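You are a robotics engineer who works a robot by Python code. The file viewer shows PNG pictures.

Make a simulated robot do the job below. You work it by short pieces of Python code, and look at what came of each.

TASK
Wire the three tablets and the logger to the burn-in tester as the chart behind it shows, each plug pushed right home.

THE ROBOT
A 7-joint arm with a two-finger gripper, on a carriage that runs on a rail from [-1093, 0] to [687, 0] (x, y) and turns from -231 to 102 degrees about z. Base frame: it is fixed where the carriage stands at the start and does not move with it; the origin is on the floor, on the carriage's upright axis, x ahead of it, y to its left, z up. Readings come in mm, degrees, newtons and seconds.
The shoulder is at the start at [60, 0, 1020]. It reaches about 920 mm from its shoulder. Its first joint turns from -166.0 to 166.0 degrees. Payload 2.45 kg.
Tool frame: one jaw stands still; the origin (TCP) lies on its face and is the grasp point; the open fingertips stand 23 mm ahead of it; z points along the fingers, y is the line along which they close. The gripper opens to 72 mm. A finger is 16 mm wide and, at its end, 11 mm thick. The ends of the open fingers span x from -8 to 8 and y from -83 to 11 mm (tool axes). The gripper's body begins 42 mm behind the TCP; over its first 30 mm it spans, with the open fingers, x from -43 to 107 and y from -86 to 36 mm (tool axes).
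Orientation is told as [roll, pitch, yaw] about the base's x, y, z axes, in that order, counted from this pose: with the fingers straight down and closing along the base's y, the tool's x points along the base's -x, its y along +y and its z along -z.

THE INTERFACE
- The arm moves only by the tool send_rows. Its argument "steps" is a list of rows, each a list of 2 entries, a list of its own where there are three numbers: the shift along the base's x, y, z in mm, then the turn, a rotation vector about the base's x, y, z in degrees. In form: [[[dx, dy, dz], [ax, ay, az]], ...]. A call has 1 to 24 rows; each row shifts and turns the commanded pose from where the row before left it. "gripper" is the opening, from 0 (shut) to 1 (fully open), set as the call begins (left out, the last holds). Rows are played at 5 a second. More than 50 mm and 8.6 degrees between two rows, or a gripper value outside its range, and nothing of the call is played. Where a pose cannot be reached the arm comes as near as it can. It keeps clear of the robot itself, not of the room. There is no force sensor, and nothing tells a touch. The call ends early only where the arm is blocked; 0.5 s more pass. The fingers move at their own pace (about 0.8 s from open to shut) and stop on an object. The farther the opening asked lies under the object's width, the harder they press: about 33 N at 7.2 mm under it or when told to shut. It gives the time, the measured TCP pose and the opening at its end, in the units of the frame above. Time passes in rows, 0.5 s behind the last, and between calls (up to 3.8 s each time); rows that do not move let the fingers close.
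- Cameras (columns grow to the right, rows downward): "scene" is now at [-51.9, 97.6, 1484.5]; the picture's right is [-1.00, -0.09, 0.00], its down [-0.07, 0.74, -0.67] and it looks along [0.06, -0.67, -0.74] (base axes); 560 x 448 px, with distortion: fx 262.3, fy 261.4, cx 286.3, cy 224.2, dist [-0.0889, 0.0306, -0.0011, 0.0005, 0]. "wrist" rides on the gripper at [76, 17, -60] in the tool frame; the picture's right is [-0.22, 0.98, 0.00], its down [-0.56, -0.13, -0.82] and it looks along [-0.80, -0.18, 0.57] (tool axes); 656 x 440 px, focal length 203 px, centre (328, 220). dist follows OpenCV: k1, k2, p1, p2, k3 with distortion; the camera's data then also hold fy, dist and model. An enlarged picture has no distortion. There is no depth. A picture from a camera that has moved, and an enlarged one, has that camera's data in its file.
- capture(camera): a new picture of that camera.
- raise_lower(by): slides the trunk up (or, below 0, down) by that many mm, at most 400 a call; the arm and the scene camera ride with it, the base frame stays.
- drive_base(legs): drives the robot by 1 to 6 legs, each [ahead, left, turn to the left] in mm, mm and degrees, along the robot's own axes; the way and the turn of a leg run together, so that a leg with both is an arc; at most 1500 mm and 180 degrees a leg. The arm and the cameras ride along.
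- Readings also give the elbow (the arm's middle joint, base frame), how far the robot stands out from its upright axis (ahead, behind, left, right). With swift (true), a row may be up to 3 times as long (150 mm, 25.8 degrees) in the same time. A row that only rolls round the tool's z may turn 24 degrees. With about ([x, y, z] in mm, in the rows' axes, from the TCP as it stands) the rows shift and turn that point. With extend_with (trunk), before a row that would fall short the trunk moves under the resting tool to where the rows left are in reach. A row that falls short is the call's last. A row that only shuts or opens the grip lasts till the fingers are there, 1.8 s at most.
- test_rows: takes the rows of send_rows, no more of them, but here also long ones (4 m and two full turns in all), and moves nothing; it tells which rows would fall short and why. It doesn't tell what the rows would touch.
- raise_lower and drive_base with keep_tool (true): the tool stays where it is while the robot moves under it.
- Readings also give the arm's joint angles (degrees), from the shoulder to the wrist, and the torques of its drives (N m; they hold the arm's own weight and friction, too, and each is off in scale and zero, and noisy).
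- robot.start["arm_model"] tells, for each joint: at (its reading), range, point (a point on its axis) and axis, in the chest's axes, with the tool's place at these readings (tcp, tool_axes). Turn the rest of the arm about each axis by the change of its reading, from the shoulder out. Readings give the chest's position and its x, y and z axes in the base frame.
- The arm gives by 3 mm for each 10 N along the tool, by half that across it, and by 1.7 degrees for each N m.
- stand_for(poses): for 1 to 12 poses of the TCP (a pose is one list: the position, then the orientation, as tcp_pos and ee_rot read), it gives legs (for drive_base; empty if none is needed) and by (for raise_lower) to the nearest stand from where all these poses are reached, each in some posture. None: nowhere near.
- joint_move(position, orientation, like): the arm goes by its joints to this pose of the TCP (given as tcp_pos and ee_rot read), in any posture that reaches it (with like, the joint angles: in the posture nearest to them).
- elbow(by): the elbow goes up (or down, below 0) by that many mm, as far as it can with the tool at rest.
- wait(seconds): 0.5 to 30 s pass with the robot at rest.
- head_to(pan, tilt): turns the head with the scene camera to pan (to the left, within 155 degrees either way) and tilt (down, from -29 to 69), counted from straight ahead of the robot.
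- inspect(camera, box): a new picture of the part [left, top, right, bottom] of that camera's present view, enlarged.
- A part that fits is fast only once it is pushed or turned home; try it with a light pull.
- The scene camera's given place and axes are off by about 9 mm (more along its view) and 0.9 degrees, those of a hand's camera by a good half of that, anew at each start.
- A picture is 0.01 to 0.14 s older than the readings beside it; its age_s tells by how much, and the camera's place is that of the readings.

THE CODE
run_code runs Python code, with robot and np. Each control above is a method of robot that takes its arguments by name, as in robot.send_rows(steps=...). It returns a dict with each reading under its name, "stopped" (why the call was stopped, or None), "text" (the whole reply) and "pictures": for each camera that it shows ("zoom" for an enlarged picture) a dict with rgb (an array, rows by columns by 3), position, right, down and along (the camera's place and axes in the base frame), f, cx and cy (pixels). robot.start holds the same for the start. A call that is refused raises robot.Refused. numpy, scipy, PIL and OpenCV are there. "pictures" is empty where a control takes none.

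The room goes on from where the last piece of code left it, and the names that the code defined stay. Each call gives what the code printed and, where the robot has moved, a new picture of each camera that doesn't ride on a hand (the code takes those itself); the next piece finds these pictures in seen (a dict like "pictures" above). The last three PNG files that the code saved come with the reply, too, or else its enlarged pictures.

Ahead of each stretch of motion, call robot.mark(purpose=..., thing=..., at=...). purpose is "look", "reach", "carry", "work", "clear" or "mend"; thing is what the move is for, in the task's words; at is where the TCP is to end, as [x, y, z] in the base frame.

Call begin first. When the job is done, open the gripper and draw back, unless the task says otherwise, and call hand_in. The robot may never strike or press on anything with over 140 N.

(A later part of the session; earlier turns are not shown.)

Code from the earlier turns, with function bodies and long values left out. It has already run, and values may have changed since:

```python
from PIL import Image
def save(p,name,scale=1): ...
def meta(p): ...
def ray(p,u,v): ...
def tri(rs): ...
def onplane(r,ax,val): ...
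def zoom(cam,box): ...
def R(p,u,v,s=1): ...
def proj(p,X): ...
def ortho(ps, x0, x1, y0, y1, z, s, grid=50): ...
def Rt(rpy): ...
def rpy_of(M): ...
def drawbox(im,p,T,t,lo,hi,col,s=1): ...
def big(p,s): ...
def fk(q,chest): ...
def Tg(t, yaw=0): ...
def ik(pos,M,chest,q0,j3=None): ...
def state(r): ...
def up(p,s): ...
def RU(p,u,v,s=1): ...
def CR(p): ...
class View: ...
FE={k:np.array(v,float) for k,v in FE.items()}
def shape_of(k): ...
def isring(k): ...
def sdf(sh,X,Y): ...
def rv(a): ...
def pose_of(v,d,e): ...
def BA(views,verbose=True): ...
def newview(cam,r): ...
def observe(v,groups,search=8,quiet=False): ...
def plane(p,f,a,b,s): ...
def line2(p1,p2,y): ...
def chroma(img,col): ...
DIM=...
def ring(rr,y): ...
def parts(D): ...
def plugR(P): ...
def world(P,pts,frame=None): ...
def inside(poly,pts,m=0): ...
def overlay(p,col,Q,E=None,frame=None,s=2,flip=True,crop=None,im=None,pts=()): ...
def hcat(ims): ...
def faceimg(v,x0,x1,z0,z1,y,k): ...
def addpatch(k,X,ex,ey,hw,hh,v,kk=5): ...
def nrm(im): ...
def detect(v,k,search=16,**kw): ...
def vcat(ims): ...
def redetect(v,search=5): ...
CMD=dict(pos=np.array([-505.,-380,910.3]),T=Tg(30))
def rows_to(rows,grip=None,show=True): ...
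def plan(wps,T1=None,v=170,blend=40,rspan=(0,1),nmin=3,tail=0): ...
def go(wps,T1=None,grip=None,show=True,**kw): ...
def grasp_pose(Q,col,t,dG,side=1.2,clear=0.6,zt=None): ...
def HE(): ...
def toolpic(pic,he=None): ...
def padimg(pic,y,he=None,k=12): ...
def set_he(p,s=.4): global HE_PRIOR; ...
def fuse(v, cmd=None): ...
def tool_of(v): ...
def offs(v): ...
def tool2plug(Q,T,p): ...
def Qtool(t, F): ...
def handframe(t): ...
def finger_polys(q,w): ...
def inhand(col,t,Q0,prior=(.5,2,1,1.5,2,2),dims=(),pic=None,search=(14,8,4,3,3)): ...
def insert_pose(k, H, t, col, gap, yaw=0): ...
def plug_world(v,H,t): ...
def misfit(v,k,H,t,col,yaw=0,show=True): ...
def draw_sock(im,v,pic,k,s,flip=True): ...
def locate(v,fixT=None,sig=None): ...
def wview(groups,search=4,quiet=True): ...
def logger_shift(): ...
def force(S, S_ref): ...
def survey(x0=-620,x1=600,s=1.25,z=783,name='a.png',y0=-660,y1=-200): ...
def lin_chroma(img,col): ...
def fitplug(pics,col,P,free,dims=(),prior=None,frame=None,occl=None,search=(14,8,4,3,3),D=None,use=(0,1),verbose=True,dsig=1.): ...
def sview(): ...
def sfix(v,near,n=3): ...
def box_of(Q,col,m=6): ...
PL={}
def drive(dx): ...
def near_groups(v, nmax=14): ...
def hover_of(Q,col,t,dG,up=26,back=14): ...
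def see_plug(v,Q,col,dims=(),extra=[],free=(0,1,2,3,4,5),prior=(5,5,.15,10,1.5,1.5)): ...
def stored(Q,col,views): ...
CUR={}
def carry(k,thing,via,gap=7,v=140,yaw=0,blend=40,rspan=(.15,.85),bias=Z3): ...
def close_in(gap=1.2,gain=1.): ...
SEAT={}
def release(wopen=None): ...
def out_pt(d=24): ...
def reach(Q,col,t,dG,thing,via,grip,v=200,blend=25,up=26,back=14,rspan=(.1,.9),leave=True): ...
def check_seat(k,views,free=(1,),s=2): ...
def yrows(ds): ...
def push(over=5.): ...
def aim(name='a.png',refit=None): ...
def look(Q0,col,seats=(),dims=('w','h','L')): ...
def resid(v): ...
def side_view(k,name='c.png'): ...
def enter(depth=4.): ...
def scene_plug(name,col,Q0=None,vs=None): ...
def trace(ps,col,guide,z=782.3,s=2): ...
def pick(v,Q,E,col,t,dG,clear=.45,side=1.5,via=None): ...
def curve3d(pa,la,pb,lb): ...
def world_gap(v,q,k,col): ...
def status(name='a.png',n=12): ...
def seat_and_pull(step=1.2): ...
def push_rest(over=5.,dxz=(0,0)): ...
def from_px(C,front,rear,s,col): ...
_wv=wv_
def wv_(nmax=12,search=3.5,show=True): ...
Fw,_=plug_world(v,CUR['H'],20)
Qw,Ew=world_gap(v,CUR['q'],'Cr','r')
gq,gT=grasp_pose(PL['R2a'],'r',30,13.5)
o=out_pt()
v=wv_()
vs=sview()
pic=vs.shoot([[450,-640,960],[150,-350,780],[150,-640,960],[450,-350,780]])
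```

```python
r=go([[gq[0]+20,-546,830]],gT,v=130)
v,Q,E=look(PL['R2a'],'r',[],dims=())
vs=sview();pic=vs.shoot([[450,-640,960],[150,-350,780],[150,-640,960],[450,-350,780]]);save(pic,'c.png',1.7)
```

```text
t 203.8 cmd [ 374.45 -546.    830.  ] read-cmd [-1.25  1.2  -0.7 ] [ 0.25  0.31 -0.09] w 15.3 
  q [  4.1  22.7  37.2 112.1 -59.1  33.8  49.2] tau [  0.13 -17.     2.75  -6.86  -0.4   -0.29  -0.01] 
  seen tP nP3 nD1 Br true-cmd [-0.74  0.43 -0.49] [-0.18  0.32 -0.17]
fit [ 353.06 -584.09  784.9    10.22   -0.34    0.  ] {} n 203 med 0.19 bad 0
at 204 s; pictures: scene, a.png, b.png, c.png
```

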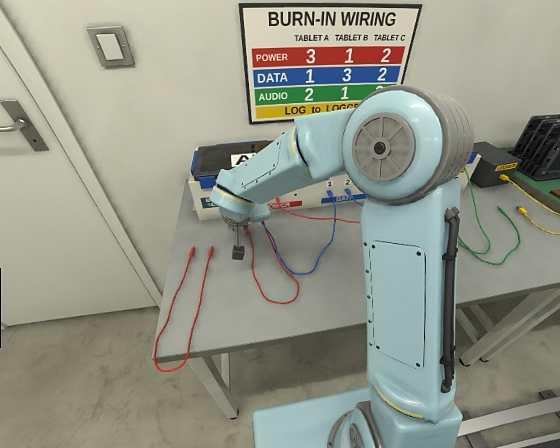

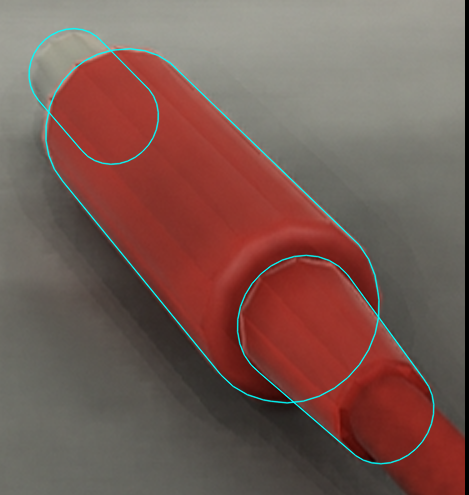

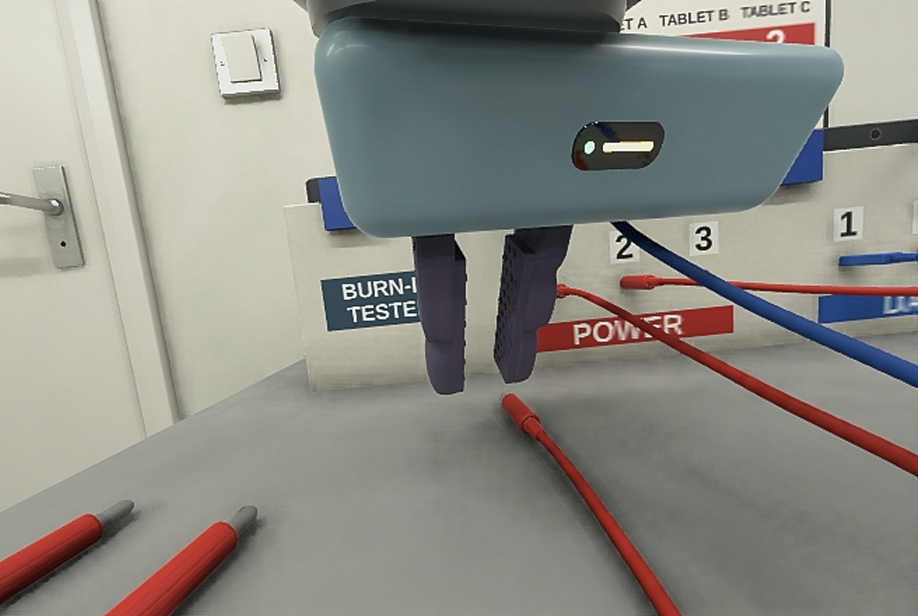

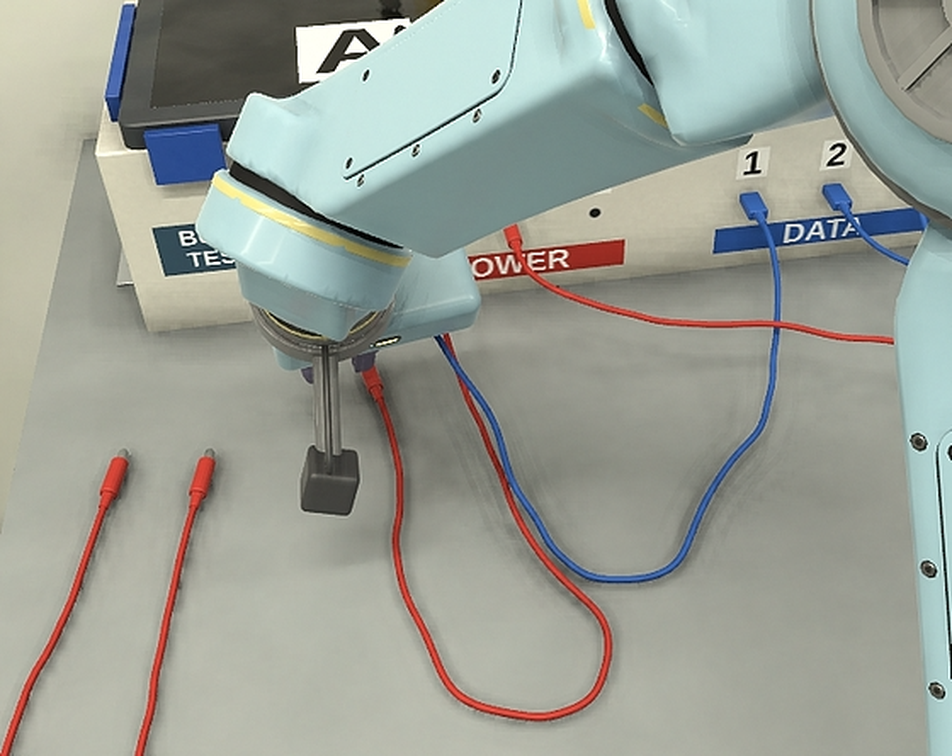

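```python
pick(v,Q,E,'r',30,13.5,clear=.35,side=1.3,via=np.array([0,5.,15]))
carry('Br','POWER 1 lead plug to tablet B red socket',[lambda p,ip:np.array([p[0]+10,-545,972]),lambda p,ip:np.array([ip[0]+15,-560,965]),lambda p,ip:ip+[0,16,2]],v=210,blend=50,rspan=(.2,.7))
v=aim();CUR['e'][1]=min(CUR['e'][1],8.3);close_in(1.5);v=aim();Image.fromarray(up(v.pics[0],1.4)).save('b.png')
```

```text
t 205.7 cmd [ 355.22 -559.01  805.06] read-cmd [-1.02  1.81  0.24] [ 0.04  0.27 -0.14] w 8.1 
  q [  5.7  25.2  35.7 113.3 -62.8  29.6  52.7] tau [  0.44 -17.69   3.46  -7.    -0.33  -0.24  -0.05] 
  seen tP uP nD1 true-cmd [-1.33  1.03 -0.22] [-0.02  0.19 -0.13]
fit [ -4.28 -25.77 -19.34  -0.18  -0.04   0.  ] {} n 75 med 0.28 bad 1
  expected [ -4.18 -25.59 -19.87   0.    -0.47   0.  ] side gap was 0.89 tip over table 0.61
t 209.0 cmd [  86.78 -602.39  937.96] read-cmd [-1.28  1.29  0.14] [-0.08  0.17  0.14] w 8.1 
  q [ 44.7  19.7  44.6  96.9 -29.4  46.2  -7.1] tau [  0.25 -16.44   2.65  -7.51  -0.1   -0.7    0.01] 
  seen nD1 nD2 nP3 P3 lU nP2 nU2 true-cmd [-0.06  0.65 -0.2 ] [0.1  0.07 0.09]
fit [ -4.31 -25.77 -19.12  -0.36  -0.54  -0.  ] {} n 74 med 0.33 bad 3
  tip-socket [-0.04  7.68 -0.24] angles [0.06 0.02 0.07]
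  seen nD1 nD2 nP3 P3 lU nP2 nU2 true-cmd [-1.06  1.65  0.05] [0.03 0.14 0.06]
fit [ -4.31 -25.77 -19.09  -0.37  -0.62  -0.  ] {} n 74 med 0.36 bad 5
  tip-socket [-1.04  2.48  0.29] angles [ 0.03 -0.05  0.14]
at 210 s; pictures: scene, a.png, b.png
```

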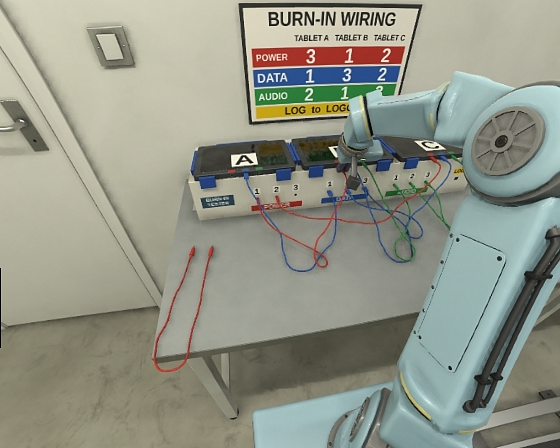

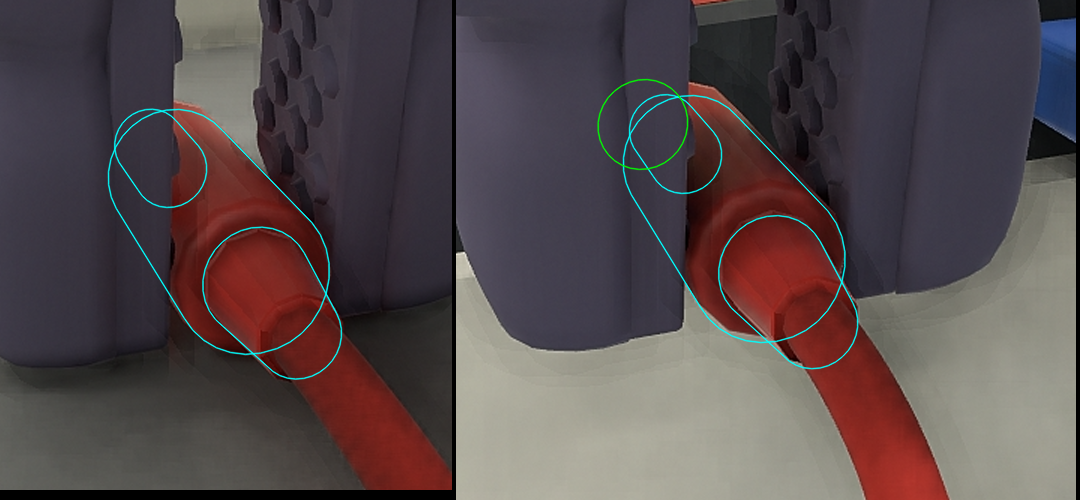

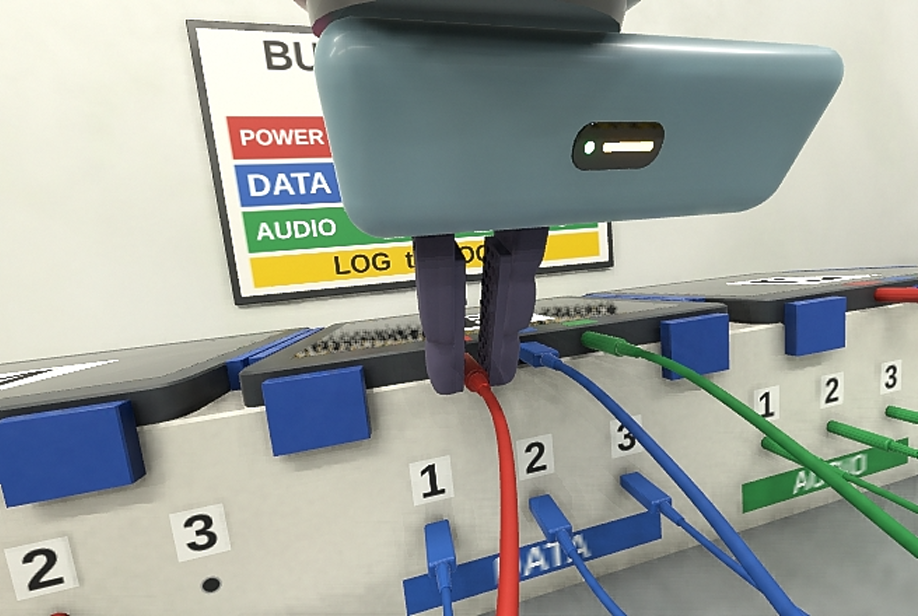

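```python
q=CUR['q'];H,Eh=fitplug([q],'r',CUR['Hn'],[0,1,2,3,4],prior=(.5,.05,1,.5,1,.01),frame=handframe(30),occl=[finger_polys(q,0)],search=(8,4,3,3))
CUR['H']=H.copy();CUR['H'][3]*=.5;CUR['Hg']=H;CUR['e'],_=misfit(CUR['v'],'Br',CUR['H'],30,'r')
close_in(1.2,.9);v=aim()
```

```text
fit [ -4.24 -25.78 -18.97  -0.17  -0.94  -0.  ] {} n 75 med 0.35 bad 3
tip-socket (side,out,up) [-1.04  2.38  1.02] yaw,pitch,roll [ 0.03 -0.73  0.14] | true-cmd [-1.06  1.65  0.05] [0.03 0.14 0.06]
  seen nD1 nD2 nP3 P3 nP2 true-cmd [-0.73  2.28  0.61] [-0.02  0.16  0.03]
fit [ -4.19 -25.78 -18.88  -0.03  -1.19  -0.  ] {} n 75 med 0.30 bad 2
  tip-socket [0.21 1.82 0.69] angles [ 0.01 -0.78  0.16]
at 210 s; pictures: scene, a.png
```

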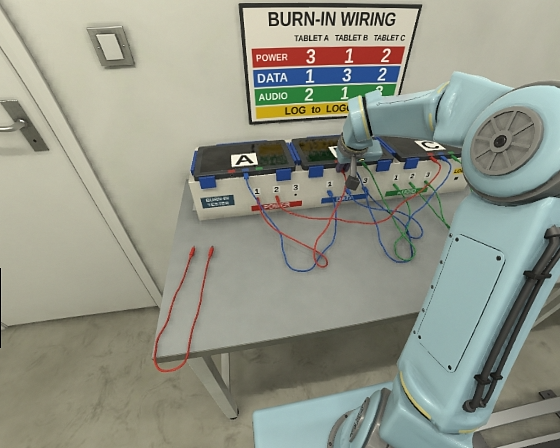

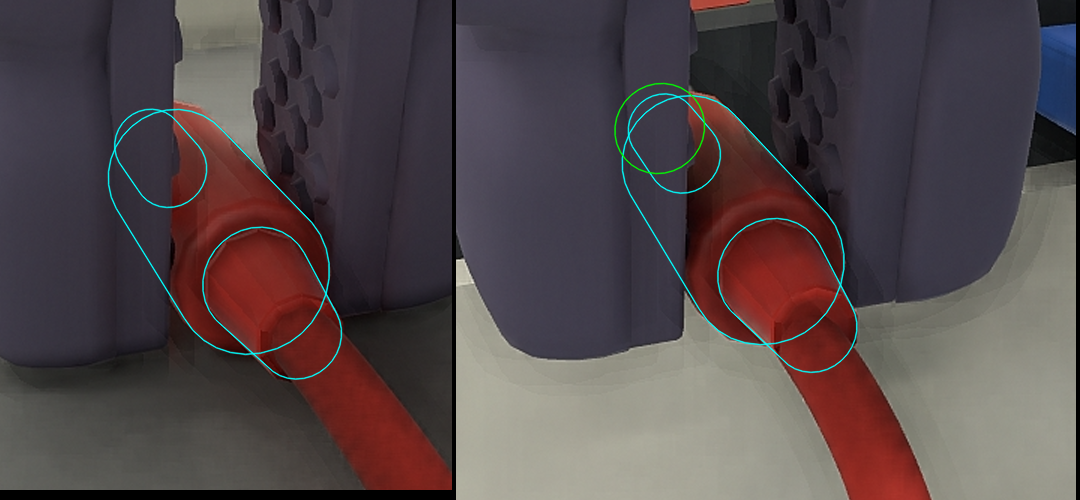

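```python
import inspect as _i
print(CUR['k'],CUR['e'])
d=enter(); print(d)
assert d>2
push_rest(6.); seat_and_pull()
```

```text
Br [0.21 1.82 0.69]
  front-socket [-0.24  5.39 -0.7 ] slip [ 0.06 -0.46  0.28  0.37 -1.28] lag [-0.93  3.09  0.13] F [ 1.59 -3.58  0.14] n 5
    plug itself: gap 6.91 (n 86 med 0.44)
  tip depth 3.1 lag 0.8
3.107901776109202
  front-socket [-0.22 -1.62 -0.59] slip [ 0.05 -0.38  0.35  0.29 -1.38] lag [-0.94  6.59  0.34] F [  0.53 -16.92  -1.29] n 3
    plug itself: gap -0.41 (n 92 med 0.36)
  front-socket [-0.24 -1.54 -0.58] slip [ 0.03 -0.37  0.32  0.2  -1.3 ] lag [-0.93  7.84  0.38] F [  0.99 -17.54  -0.37] n 3
    plug itself: gap -0.38 (n 94 med 0.35)
  front-socket [-0.18 -1.46 -0.56] slip [ 0.03 -0.37  0.37  0.2  -1.42] lag [-0.88  0.63  0.17] F [ 1.55  1.5  -1.18] n 4
    plug itself: gap -0.01 (n 94 med 0.39)
  PULL moved out 0.08
at 213 s; pictures: scene, b.png
```

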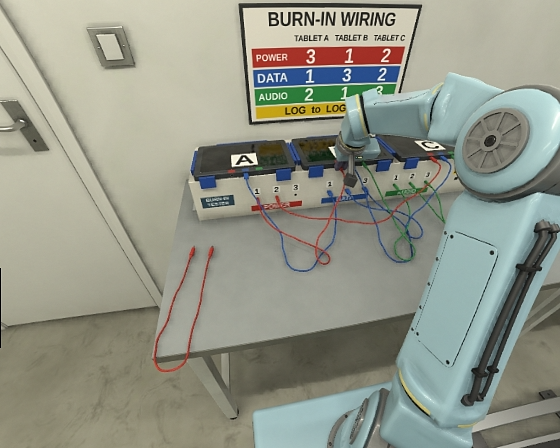

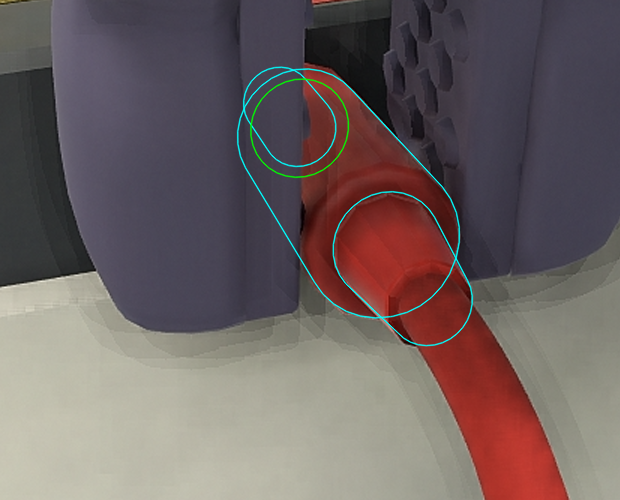

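```python
release()
import inspect as _i
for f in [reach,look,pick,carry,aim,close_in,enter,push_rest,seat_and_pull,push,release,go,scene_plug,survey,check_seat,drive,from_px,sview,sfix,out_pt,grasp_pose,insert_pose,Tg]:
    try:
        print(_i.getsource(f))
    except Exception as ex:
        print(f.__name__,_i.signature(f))
print(CMD); print(PL['R1a'],PL['R1b'])
```

```text
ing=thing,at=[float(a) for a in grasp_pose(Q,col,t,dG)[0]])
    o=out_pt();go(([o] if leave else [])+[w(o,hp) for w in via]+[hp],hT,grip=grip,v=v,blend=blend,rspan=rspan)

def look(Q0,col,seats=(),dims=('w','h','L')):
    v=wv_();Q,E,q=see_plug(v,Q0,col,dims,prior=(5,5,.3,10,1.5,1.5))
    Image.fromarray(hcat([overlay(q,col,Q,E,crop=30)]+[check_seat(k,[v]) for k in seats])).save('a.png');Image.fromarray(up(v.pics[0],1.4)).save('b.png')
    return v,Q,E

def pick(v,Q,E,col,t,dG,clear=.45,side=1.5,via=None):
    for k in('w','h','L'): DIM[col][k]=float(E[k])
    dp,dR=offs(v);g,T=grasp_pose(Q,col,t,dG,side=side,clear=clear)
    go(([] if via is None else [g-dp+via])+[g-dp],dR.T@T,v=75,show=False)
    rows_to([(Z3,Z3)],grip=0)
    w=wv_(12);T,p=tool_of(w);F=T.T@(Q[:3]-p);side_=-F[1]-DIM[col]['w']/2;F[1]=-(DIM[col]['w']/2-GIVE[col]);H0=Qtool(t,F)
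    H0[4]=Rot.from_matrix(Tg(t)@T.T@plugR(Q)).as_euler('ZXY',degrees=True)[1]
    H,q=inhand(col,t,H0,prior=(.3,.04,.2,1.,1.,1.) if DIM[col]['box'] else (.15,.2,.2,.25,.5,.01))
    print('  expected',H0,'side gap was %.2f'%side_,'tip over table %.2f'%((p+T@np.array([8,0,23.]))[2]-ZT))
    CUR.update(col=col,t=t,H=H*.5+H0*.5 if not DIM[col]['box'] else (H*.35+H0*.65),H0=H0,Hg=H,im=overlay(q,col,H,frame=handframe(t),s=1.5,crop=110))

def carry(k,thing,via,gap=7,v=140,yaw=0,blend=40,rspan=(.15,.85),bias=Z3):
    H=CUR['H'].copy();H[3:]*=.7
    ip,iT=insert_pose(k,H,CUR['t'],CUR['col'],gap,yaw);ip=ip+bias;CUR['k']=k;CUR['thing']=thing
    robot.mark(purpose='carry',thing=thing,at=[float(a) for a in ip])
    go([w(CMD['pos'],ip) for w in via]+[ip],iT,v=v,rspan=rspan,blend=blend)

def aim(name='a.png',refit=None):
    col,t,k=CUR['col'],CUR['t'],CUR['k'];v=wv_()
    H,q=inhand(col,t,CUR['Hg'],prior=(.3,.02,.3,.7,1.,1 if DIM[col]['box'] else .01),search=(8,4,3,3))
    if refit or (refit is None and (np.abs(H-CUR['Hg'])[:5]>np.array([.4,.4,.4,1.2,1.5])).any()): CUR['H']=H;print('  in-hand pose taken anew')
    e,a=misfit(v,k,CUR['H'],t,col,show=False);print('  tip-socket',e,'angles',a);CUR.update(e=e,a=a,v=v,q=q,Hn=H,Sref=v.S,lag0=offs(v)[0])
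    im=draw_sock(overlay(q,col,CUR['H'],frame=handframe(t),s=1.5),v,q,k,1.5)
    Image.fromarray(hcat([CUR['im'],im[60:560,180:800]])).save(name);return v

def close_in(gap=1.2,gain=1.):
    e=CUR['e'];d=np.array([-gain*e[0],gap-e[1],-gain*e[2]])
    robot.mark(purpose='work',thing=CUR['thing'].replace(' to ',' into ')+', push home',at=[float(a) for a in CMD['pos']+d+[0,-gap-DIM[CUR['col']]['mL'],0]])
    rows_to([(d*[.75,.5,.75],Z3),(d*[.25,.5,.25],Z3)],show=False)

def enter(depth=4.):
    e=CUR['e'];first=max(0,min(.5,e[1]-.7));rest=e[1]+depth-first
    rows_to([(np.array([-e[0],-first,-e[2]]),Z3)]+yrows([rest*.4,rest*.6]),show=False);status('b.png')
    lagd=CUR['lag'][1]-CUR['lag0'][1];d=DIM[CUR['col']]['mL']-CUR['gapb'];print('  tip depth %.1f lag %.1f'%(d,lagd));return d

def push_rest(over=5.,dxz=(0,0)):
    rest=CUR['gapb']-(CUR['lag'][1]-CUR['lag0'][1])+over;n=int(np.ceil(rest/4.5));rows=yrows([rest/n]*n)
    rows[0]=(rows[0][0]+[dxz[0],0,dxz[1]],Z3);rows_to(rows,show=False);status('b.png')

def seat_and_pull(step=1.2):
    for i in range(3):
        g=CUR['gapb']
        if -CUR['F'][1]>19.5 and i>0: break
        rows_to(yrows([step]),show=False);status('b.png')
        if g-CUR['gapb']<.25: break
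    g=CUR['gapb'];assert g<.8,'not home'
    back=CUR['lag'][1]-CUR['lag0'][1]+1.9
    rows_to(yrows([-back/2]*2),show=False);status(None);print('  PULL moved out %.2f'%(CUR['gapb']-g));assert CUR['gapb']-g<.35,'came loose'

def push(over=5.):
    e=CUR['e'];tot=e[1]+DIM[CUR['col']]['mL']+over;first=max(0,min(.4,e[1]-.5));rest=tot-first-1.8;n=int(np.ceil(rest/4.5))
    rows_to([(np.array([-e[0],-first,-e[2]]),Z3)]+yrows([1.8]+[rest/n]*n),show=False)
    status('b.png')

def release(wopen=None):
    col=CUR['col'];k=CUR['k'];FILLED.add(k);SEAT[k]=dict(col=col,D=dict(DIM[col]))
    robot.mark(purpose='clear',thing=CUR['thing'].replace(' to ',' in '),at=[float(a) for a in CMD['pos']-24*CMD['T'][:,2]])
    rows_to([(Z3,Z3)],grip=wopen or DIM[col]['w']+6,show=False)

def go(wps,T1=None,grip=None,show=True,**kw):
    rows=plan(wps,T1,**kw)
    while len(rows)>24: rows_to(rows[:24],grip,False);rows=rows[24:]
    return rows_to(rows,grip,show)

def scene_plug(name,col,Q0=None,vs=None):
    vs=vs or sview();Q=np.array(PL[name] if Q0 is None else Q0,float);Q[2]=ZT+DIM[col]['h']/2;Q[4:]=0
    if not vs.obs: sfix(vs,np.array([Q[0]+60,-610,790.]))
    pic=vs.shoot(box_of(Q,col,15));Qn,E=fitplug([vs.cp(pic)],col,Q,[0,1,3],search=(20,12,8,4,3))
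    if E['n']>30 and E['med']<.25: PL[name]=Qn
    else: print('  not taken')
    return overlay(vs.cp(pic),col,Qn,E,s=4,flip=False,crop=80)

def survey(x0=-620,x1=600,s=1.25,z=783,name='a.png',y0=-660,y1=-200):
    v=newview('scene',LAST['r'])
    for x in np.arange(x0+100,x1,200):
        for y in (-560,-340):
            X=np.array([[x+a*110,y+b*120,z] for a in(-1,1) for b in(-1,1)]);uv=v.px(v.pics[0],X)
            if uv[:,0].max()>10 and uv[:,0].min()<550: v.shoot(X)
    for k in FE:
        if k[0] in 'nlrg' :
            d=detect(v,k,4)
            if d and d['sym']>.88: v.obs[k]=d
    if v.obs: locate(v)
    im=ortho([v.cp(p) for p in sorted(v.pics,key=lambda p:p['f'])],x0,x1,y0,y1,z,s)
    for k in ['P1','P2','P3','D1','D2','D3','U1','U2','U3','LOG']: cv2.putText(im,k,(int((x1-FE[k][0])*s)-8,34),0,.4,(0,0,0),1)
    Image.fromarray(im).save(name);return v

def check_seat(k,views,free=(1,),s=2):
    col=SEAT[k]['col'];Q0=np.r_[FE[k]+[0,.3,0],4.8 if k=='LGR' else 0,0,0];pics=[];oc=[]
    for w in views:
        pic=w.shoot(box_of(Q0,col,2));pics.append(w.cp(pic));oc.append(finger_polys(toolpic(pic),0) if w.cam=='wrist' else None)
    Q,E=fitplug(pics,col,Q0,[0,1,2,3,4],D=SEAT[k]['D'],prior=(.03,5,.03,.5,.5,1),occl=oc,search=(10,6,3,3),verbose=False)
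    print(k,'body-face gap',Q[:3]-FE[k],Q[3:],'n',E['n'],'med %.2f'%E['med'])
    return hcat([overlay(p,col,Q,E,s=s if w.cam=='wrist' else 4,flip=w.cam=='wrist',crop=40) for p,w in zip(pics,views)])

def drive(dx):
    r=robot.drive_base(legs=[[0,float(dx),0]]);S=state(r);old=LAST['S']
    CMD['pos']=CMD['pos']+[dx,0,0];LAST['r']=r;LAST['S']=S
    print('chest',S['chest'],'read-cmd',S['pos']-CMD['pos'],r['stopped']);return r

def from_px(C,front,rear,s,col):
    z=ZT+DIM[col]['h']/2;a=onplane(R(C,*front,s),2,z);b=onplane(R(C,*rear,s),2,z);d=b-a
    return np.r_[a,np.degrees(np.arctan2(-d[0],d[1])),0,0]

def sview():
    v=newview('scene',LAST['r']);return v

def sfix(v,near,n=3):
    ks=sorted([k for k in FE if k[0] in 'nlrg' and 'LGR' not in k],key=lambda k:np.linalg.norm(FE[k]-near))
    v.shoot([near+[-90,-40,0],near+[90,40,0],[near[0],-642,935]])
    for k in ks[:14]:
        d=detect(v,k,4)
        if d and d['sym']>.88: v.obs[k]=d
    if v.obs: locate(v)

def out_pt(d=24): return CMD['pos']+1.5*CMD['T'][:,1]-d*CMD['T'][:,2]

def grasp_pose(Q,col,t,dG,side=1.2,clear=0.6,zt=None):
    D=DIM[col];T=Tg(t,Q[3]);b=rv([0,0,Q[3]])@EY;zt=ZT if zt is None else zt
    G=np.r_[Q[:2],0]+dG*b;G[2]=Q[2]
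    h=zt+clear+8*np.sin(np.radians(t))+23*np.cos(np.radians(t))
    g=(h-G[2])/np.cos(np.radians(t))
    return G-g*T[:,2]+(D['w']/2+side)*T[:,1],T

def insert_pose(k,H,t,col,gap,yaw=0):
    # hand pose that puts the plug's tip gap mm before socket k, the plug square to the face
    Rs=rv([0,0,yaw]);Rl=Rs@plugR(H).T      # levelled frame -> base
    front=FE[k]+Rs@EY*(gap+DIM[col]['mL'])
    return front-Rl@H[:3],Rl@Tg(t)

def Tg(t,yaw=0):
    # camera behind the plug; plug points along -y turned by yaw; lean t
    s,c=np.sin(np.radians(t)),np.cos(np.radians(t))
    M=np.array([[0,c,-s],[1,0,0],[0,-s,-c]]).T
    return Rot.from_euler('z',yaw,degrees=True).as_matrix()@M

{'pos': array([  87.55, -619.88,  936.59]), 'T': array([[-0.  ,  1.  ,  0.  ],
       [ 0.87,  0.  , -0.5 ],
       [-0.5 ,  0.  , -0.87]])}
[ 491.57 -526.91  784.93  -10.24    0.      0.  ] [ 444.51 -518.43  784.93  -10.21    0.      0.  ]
at 214 s; pictures: scene
```

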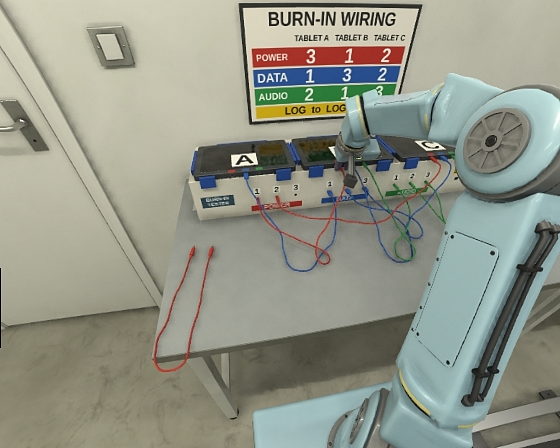

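```python
vs=sview()
a=scene_plug('R1b','r',vs=vs); b=scene_plug('R1a','r',vs=vs)
Image.fromarray(hcat([a,b])).save('a.png')
print(PL['R1a'],PL['R1b'])
pic=robot.inspect(camera='scene',box=[130,130,410,390])['pictures']['zoom']
Image.fromarray(pic['rgb']).save('b.png')
print(DIM)
```

```text
fit [ 444.33 -518.34  784.93  -10.13    0.      0.  ] {} n 64 med 0.36 bad 0
  not taken
fit [ 491.38 -526.8   784.93  -10.22    0.      0.  ] {} n 65 med 0.30 bad 0
  not taken
[ 491.57 -526.91  784.93  -10.24    0.      0.  ] [ 444.51 -518.43  784.93  -10.21    0.      0.  ]
{'y': {'box': True, 'w': 14.0, 'h': 12.0, 'L': 22.0, 'e': 1.5, 'mw': 11.1, 'mh': 7.4, 'mL': 12.0, 's0': 3.4, 's1': 2.4, 'sL': 9.0}, 'b': {'box': True, 'w': 12.420047230923853, 'h': 6.9518245428179695, 'L': 21.587971827777626, 'e': 1.3, 'mw': 7.6, 'mh': 1.6, 'mL': 6.5, 's0': 2.95, 's1': 2.3, 'sL': 9.0}, 'r': {'box': False, 'w': 9.27, 'h': 9.27, 'L': 24.6, 'e': 1.0, 'mw': 5.3, 'mh': 5.5, 'mL': 8.5, 's0': 3.2, 's1': 2.3, 'sL': 9.0}, 'g': {'box': False, 'w': 8.25, 'h': 8.25, 'L': 24.7, 'e': 1.0, 'mw': 3.5, 'mh': 3.5, 'mL': 13.0, 's0': 3.05, 's1': 2.26, 'sL': 9.0}}
at 214 s; pictures: a.png, b.png
```

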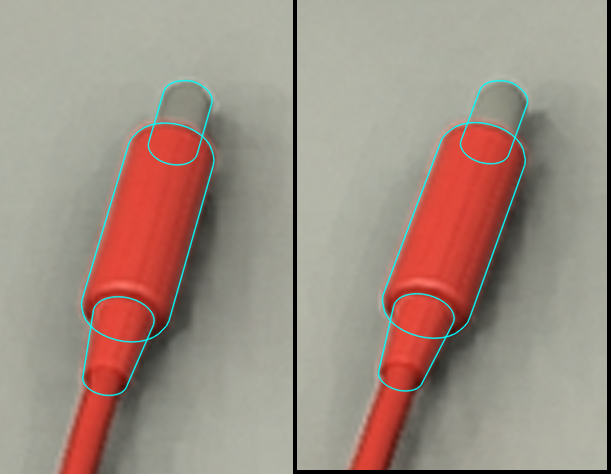

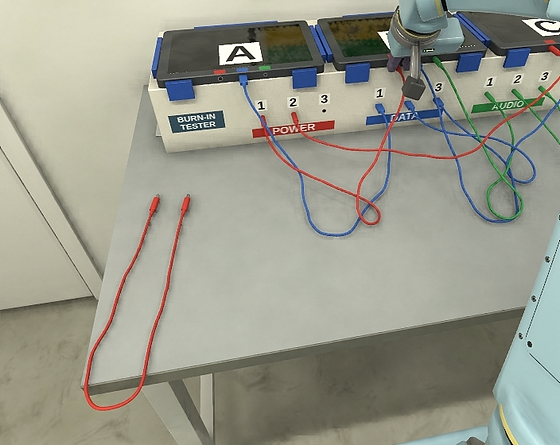

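```python
reach(PL['R1b'],'r',30,14,'red power lead, plug for POWER 3',[lambda o,h:np.array([o[0]+70,-580,978.]),lambda o,h:np.array([h[0]-15,h[1]-15,972.])],15.5,v=220,blend=45,up=30,back=16)
v,Q,E=look(PL['R1b'],'r',[],dims=())
print(Q,E['n'],E['med'])
```

```text
t 217.0 cmd [ 457.9  -478.69  834.82] read-cmd [-0.9   1.09 -0.32] [0.26 0.31 0.21] w 15.2 
  q [-11.   24.1  40.8 110.1 -73.3  58.   80.3] tau [  0.52 -17.09   3.14  -7.06  -0.38   0.06  -0.02] 
  seen uP nD1 tD nD2 nD3 nU1 nU2 true-cmd [-1.31  0.86  0.52] [0.2  0.22 0.27]
fit [ 443.74 -519.62  785.02  -10.05   -0.77    0.  ] {} n 174 med 0.16 bad 0
[ 443.74 -519.62  785.02  -10.05   -0.77    0.  ] 174 0.164483520522399
at 217 s; pictures: scene, a.png, b.png
```

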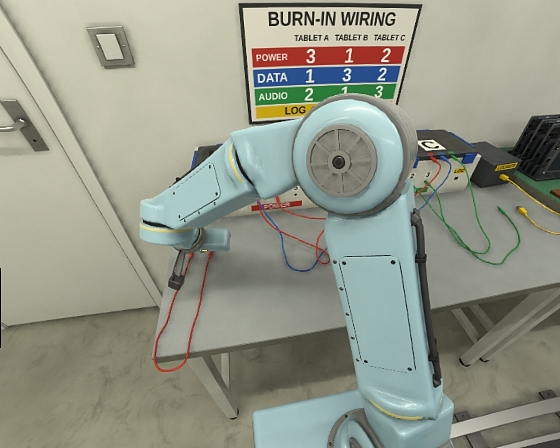

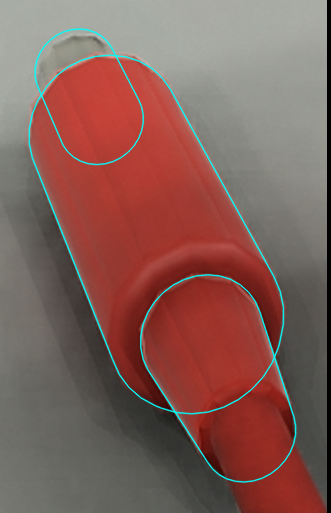

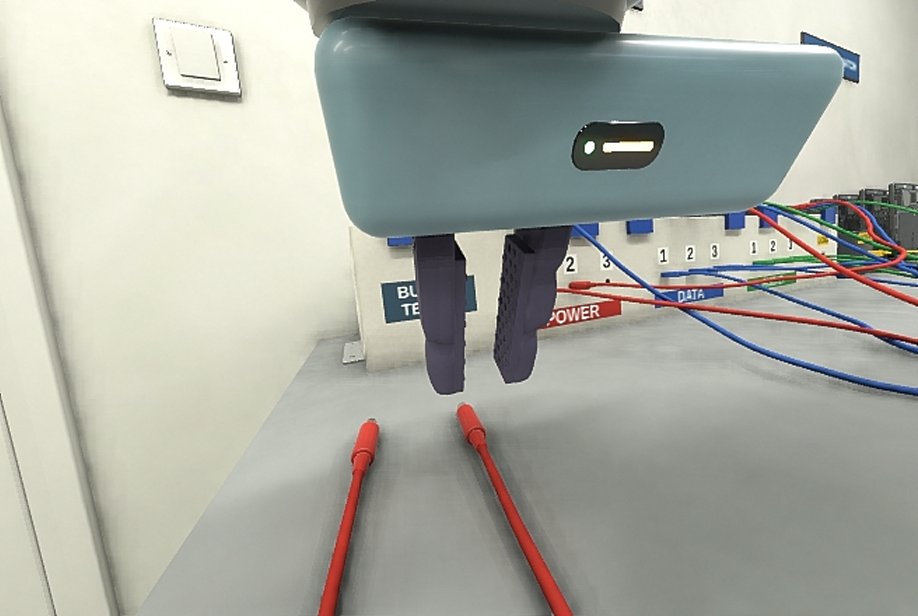

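```python
pick(v,Q,E,'r',30,14,clear=.4)
Image.fromarray(CUR['im']).save('a.png'); print(CUR['H'])
v=wv_()
pic=robot.inspect(camera='wrist',box=[0,60,300,260])['pictures']['zoom']
Image.fromarray(pic['rgb'][::-1,::-1]).save('b.png')
```

```text
t 218.8 cmd [ 455.5  -496.63  804.1 ] read-cmd [-0.4   2.53  0.4 ] [-0.01  0.17 -0.03] w 7.6 
  q [-11.1  28.1  39.5 110.4 -78.6  55.6  85.8] tau [  0.5  -18.04   3.45  -6.12  -0.4   -0.08   0.  ] 
  seen tP uP tD nU1 nU2 nU3 true-cmd [-0.98  1.23  0.94] [-0.07  0.07 -0.03]
fit [ -4.33 -25.65 -19.69  -0.16  -0.76   0.  ] {} n 95 med 0.29 bad 3
  expected [ -4.18 -25.68 -20.1    0.    -0.53   0.  ] side gap was 1.69 tip over table 0.84
[ -4.26 -25.67 -19.9   -0.08  -0.65   0.  ]
  seen tP uP tD nU1 nU2 nU3 true-cmd [-0.98  1.23  0.94] [-0.07  0.07 -0.03]
at 219 s; pictures: scene, a.png, b.png
```

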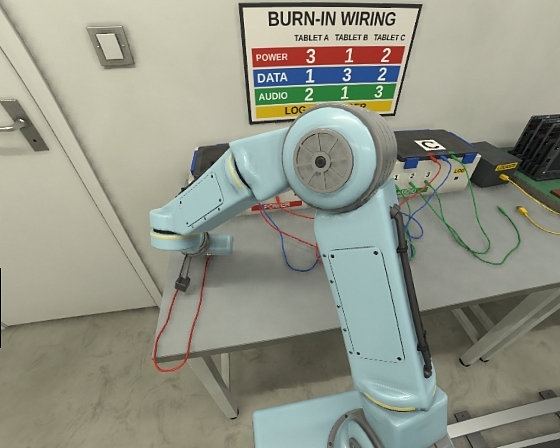

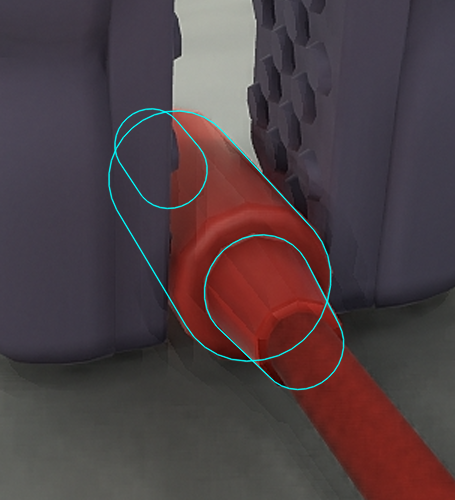

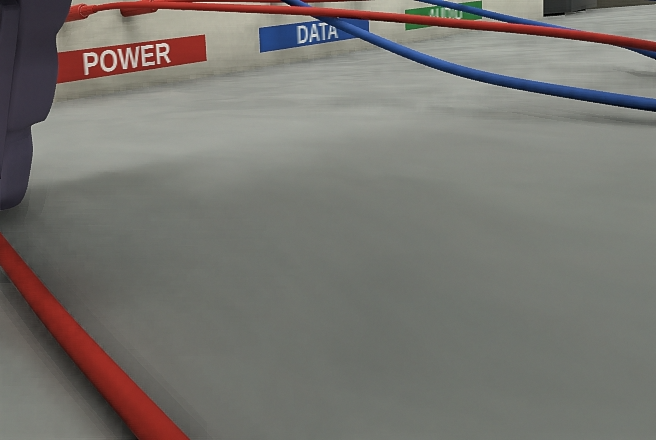

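```python
carry('P3','red power plug to POWER 3',[lambda p,ip:np.array([p[0]-15,-520,965.]),lambda p,ip:np.array([ip[0]+5,-572,970.]),lambda p,ip:ip+[0,12,22]],v=170,blend=50,rspan=(.1,.7))
v=aim(); Image.fromarray(up(v.pics[0],1.4)).save('b.png')
```

```text
t 222.7 cmd [ 205.84 -601.56  855.47] read-cmd [-0.14  0.56 -0.47] [-0.05  0.17 -0.15] w 7.6 
  q [ 25.7  22.7  38.9 107.1 -46.7  34.6  27.7] tau [ -0.05 -17.39   3.49  -7.14  -0.18  -0.33  -0.05] 
dropped Ag 6.8
  seen nP2 uP nD1 nD2 nD3 nP1 lP tD rD true-cmd [-0.72  0.86 -0.59] [-0.03  0.12 -0.14]
fit [ -4.32 -25.65 -19.7   -0.2   -0.78   0.  ] {} n 67 med 0.27 bad 4
  tip-socket [-0.85  7.86 -0.53] angles [-0.17 -0.22  0.12]
at 223 s; pictures: scene, a.png, b.png
```

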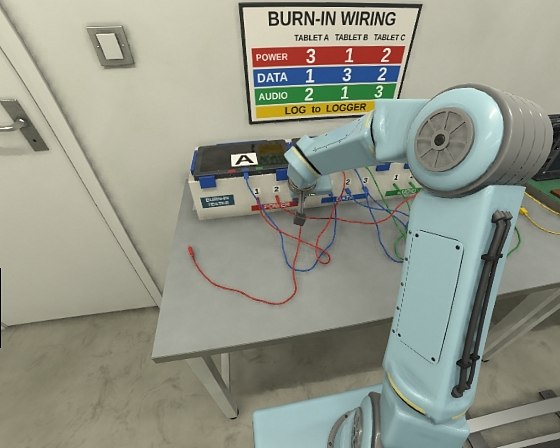

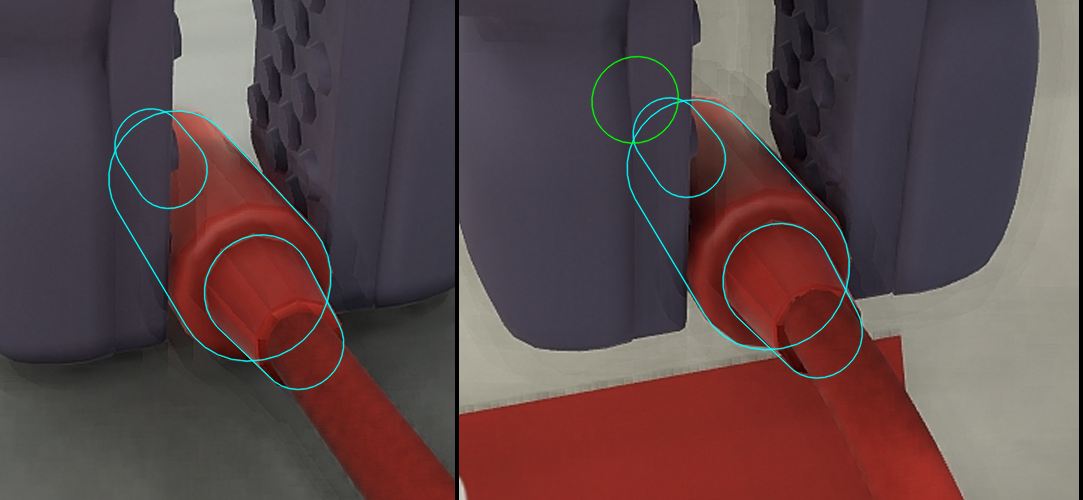

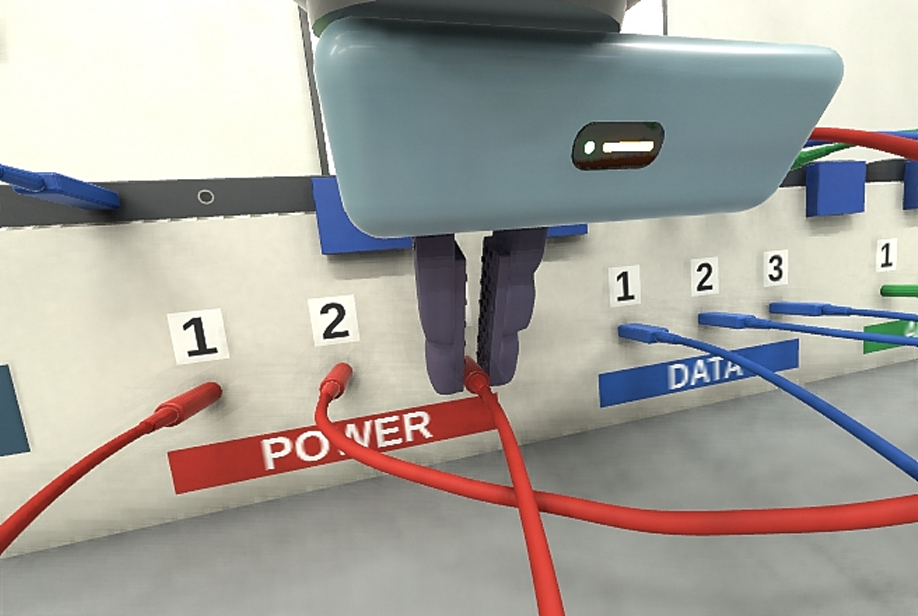

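```python
close_in(1.5); v=aim()
```

```text
dropped Ag 7.3
  seen nP2 uP nD1 nD2 nP1 lP tD rD nD3 true-cmd [-1.12  0.9  -0.52] [-0.1   0.13 -0.08]
fit [ -4.32 -25.65 -19.71  -0.18  -0.74   0.  ] {} n 68 med 0.27 bad 3
  tip-socket [-0.37  1.51  0.1 ] angles [-0.1  -0.29  0.13]
at 224 s; pictures: scene, a.png
```

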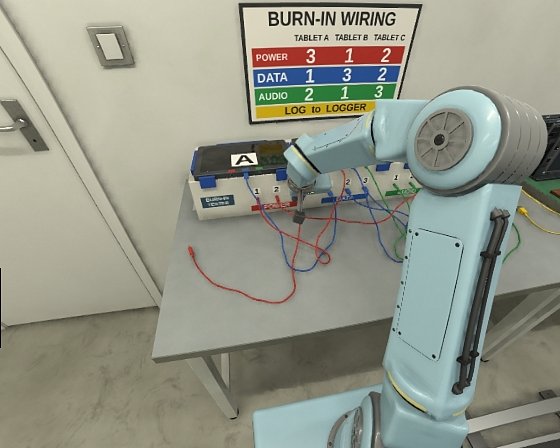

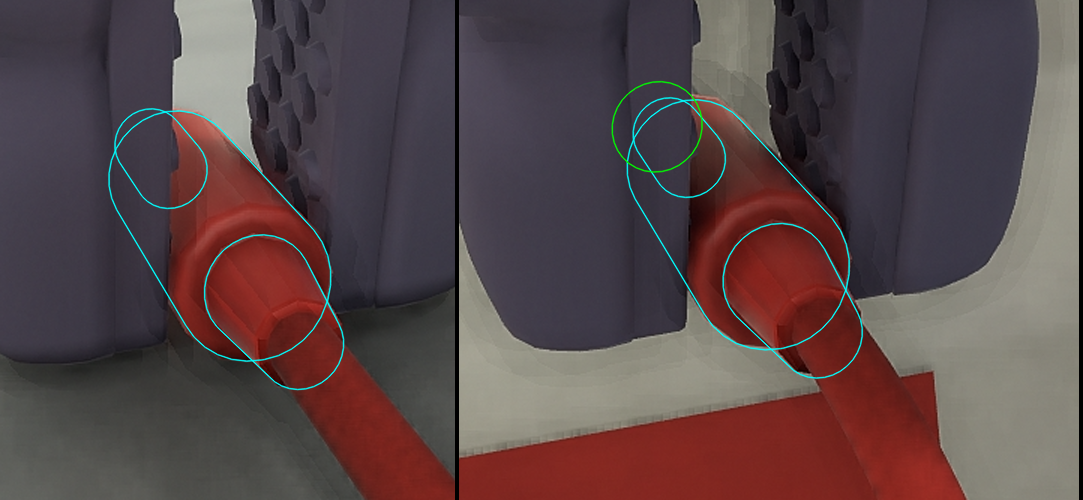

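```python
CUR['e']=CUR['e']*np.array([.85,1,.8])
d=enter(); assert d>2
push_rest(6.); seat_and_pull()
```

```text
dropped Ag 8.5
  front-socket [-0.38  6.15 -0.02] slip [0.09 0.24 0.03 0.06 1.28] lag [-1.36  2.49 -0.46] F [ 0.82 -3.66  0.69] n 9
    plug itself: gap 5.93 (n 69 med 0.38)
  tip depth 2.3 lag 1.6
dropped Ag 4.3
  front-socket [-0.37 -1.96 -0.13] slip [0.08 0.27 0.09 0.06 1.15] lag [-1.26  4.78 -0.38] F [  0.44 -11.84   3.16] n 8
    plug itself: gap -2.29 (n 76 med 0.34)
  front-socket [-0.28 -1.95 -0.13] slip [ 0.06  0.27  0.08 -0.    1.19] lag [-1.17  6.04 -0.45] F [  1.98 -16.83   1.62] n 8
    plug itself: gap -2.29 (n 76 med 0.34)
dropped Ag 5.9
  front-socket [-0.38 -2.01 -0.15] slip [0.05 0.27 0.08 0.01 1.16] lag [-1.32 -0.97 -0.57] F [2.37 6.77 1.93] n 9
    plug itself: gap -2.03 (n 76 med 0.33)
  PULL moved out -0.06
at 227 s; pictures: scene, b.png
```

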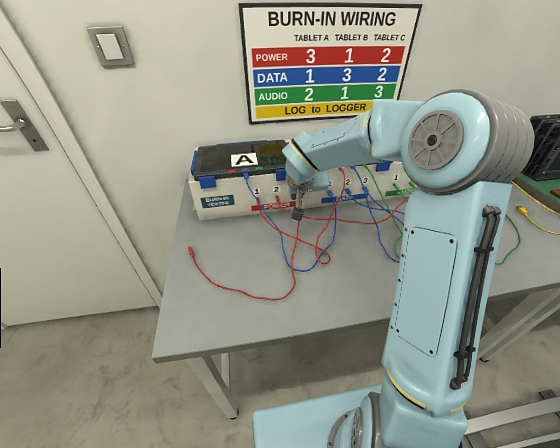

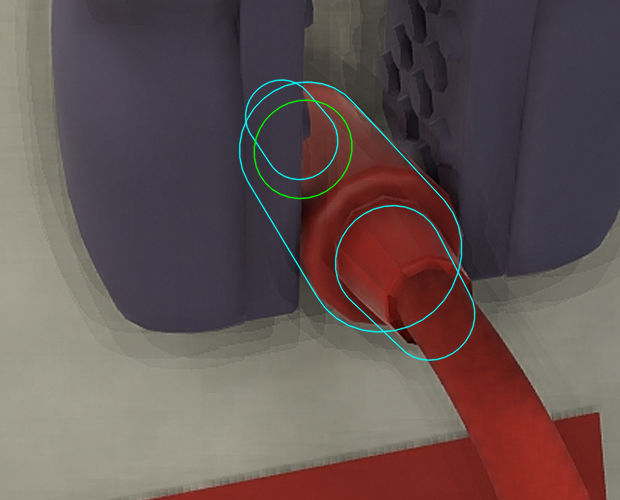

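```python
release()
vs=sview(); sfix(vs,np.array([500,-610,790.]))
Q0=np.array(PL['R1a'],float)
pic=vs.shoot(box_of(Q0,'r',30)); C=vs.cp(pic); save(pic,'a.png',1.5)
print(pic['rgb'].shape)
```

```text
(445, 560, 3)
at 227 s; pictures: scene, a.png
```

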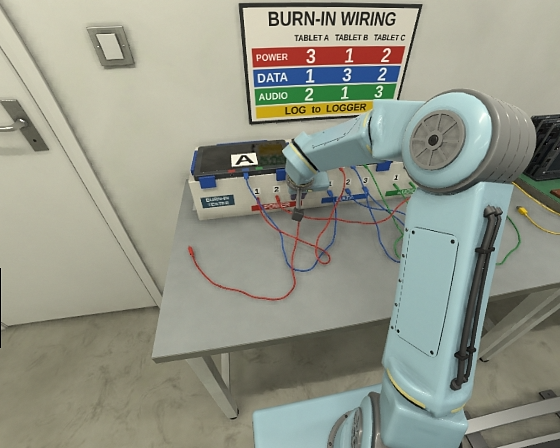

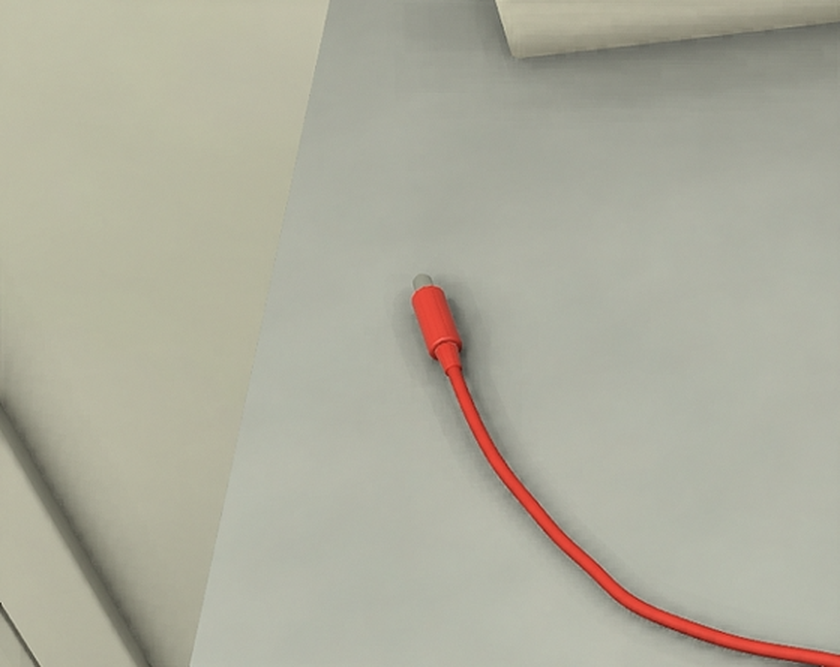

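```python
Q0=from_px(C,(427,296),(447,346),1.5,'r'); print(Q0)
im=scene_plug('R1a','r',Q0,vs); Image.fromarray(im).save('a.png'); print(PL['R1a'])
```

```text
[ 501.83 -530.1   784.93   19.59    0.      0.  ]
fit [ 501.94 -530.07  784.93   18.      0.      0.  ] {} n 59 med 0.25 bad 0
  not taken
[ 491.57 -526.91  784.93  -10.24    0.      0.  ]
at 227 s; pictures: a.png
```

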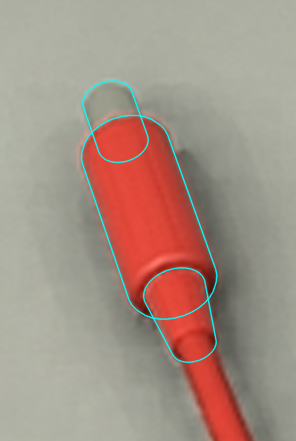

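```python
PL['R1a']=np.array([501.94,-530.07,784.93,18.,0,0])
reach(PL['R1a'],'r',30,14,'red power lead, plug for tablet A',[lambda o,h:np.array([o[0]+8,-580,975.]),lambda o,h:np.array([h[0]-35,h[1]-30,972.])],15.5,v=220,blend=45,up=30,back=16,rspan=(.45,.95))
v,Q,E=look(PL['R1a'],'r',[],dims=())
print(Q,E['n'],E['med'])
```

```text
t 230.4 cmd [ 494.96 -488.72  834.82] read-cmd [ 0.34  1.32 -1.32] [ 0.03 -0.08 -0.15] w 14.8 
  q [ -6.6  26.   45.  109.3 -69.2  43.   59. ] tau [ -0.57 -17.53   3.66  -7.12  -0.31  -0.08  -0.03] 
  seen tBT lP nP1 tP nP2 uP true-cmd [-0.56  1.05 -0.12] [ 0.   -0.06 -0.14]
fit [ 501.57 -530.79  784.88   18.28   -0.95    0.  ] {} n 187 med 0.15 bad 1
[ 501.57 -530.79  784.88   18.28   -0.95    0.  ] 187 0.1542895618486165
at 230 s; pictures: scene, a.png, b.png
```

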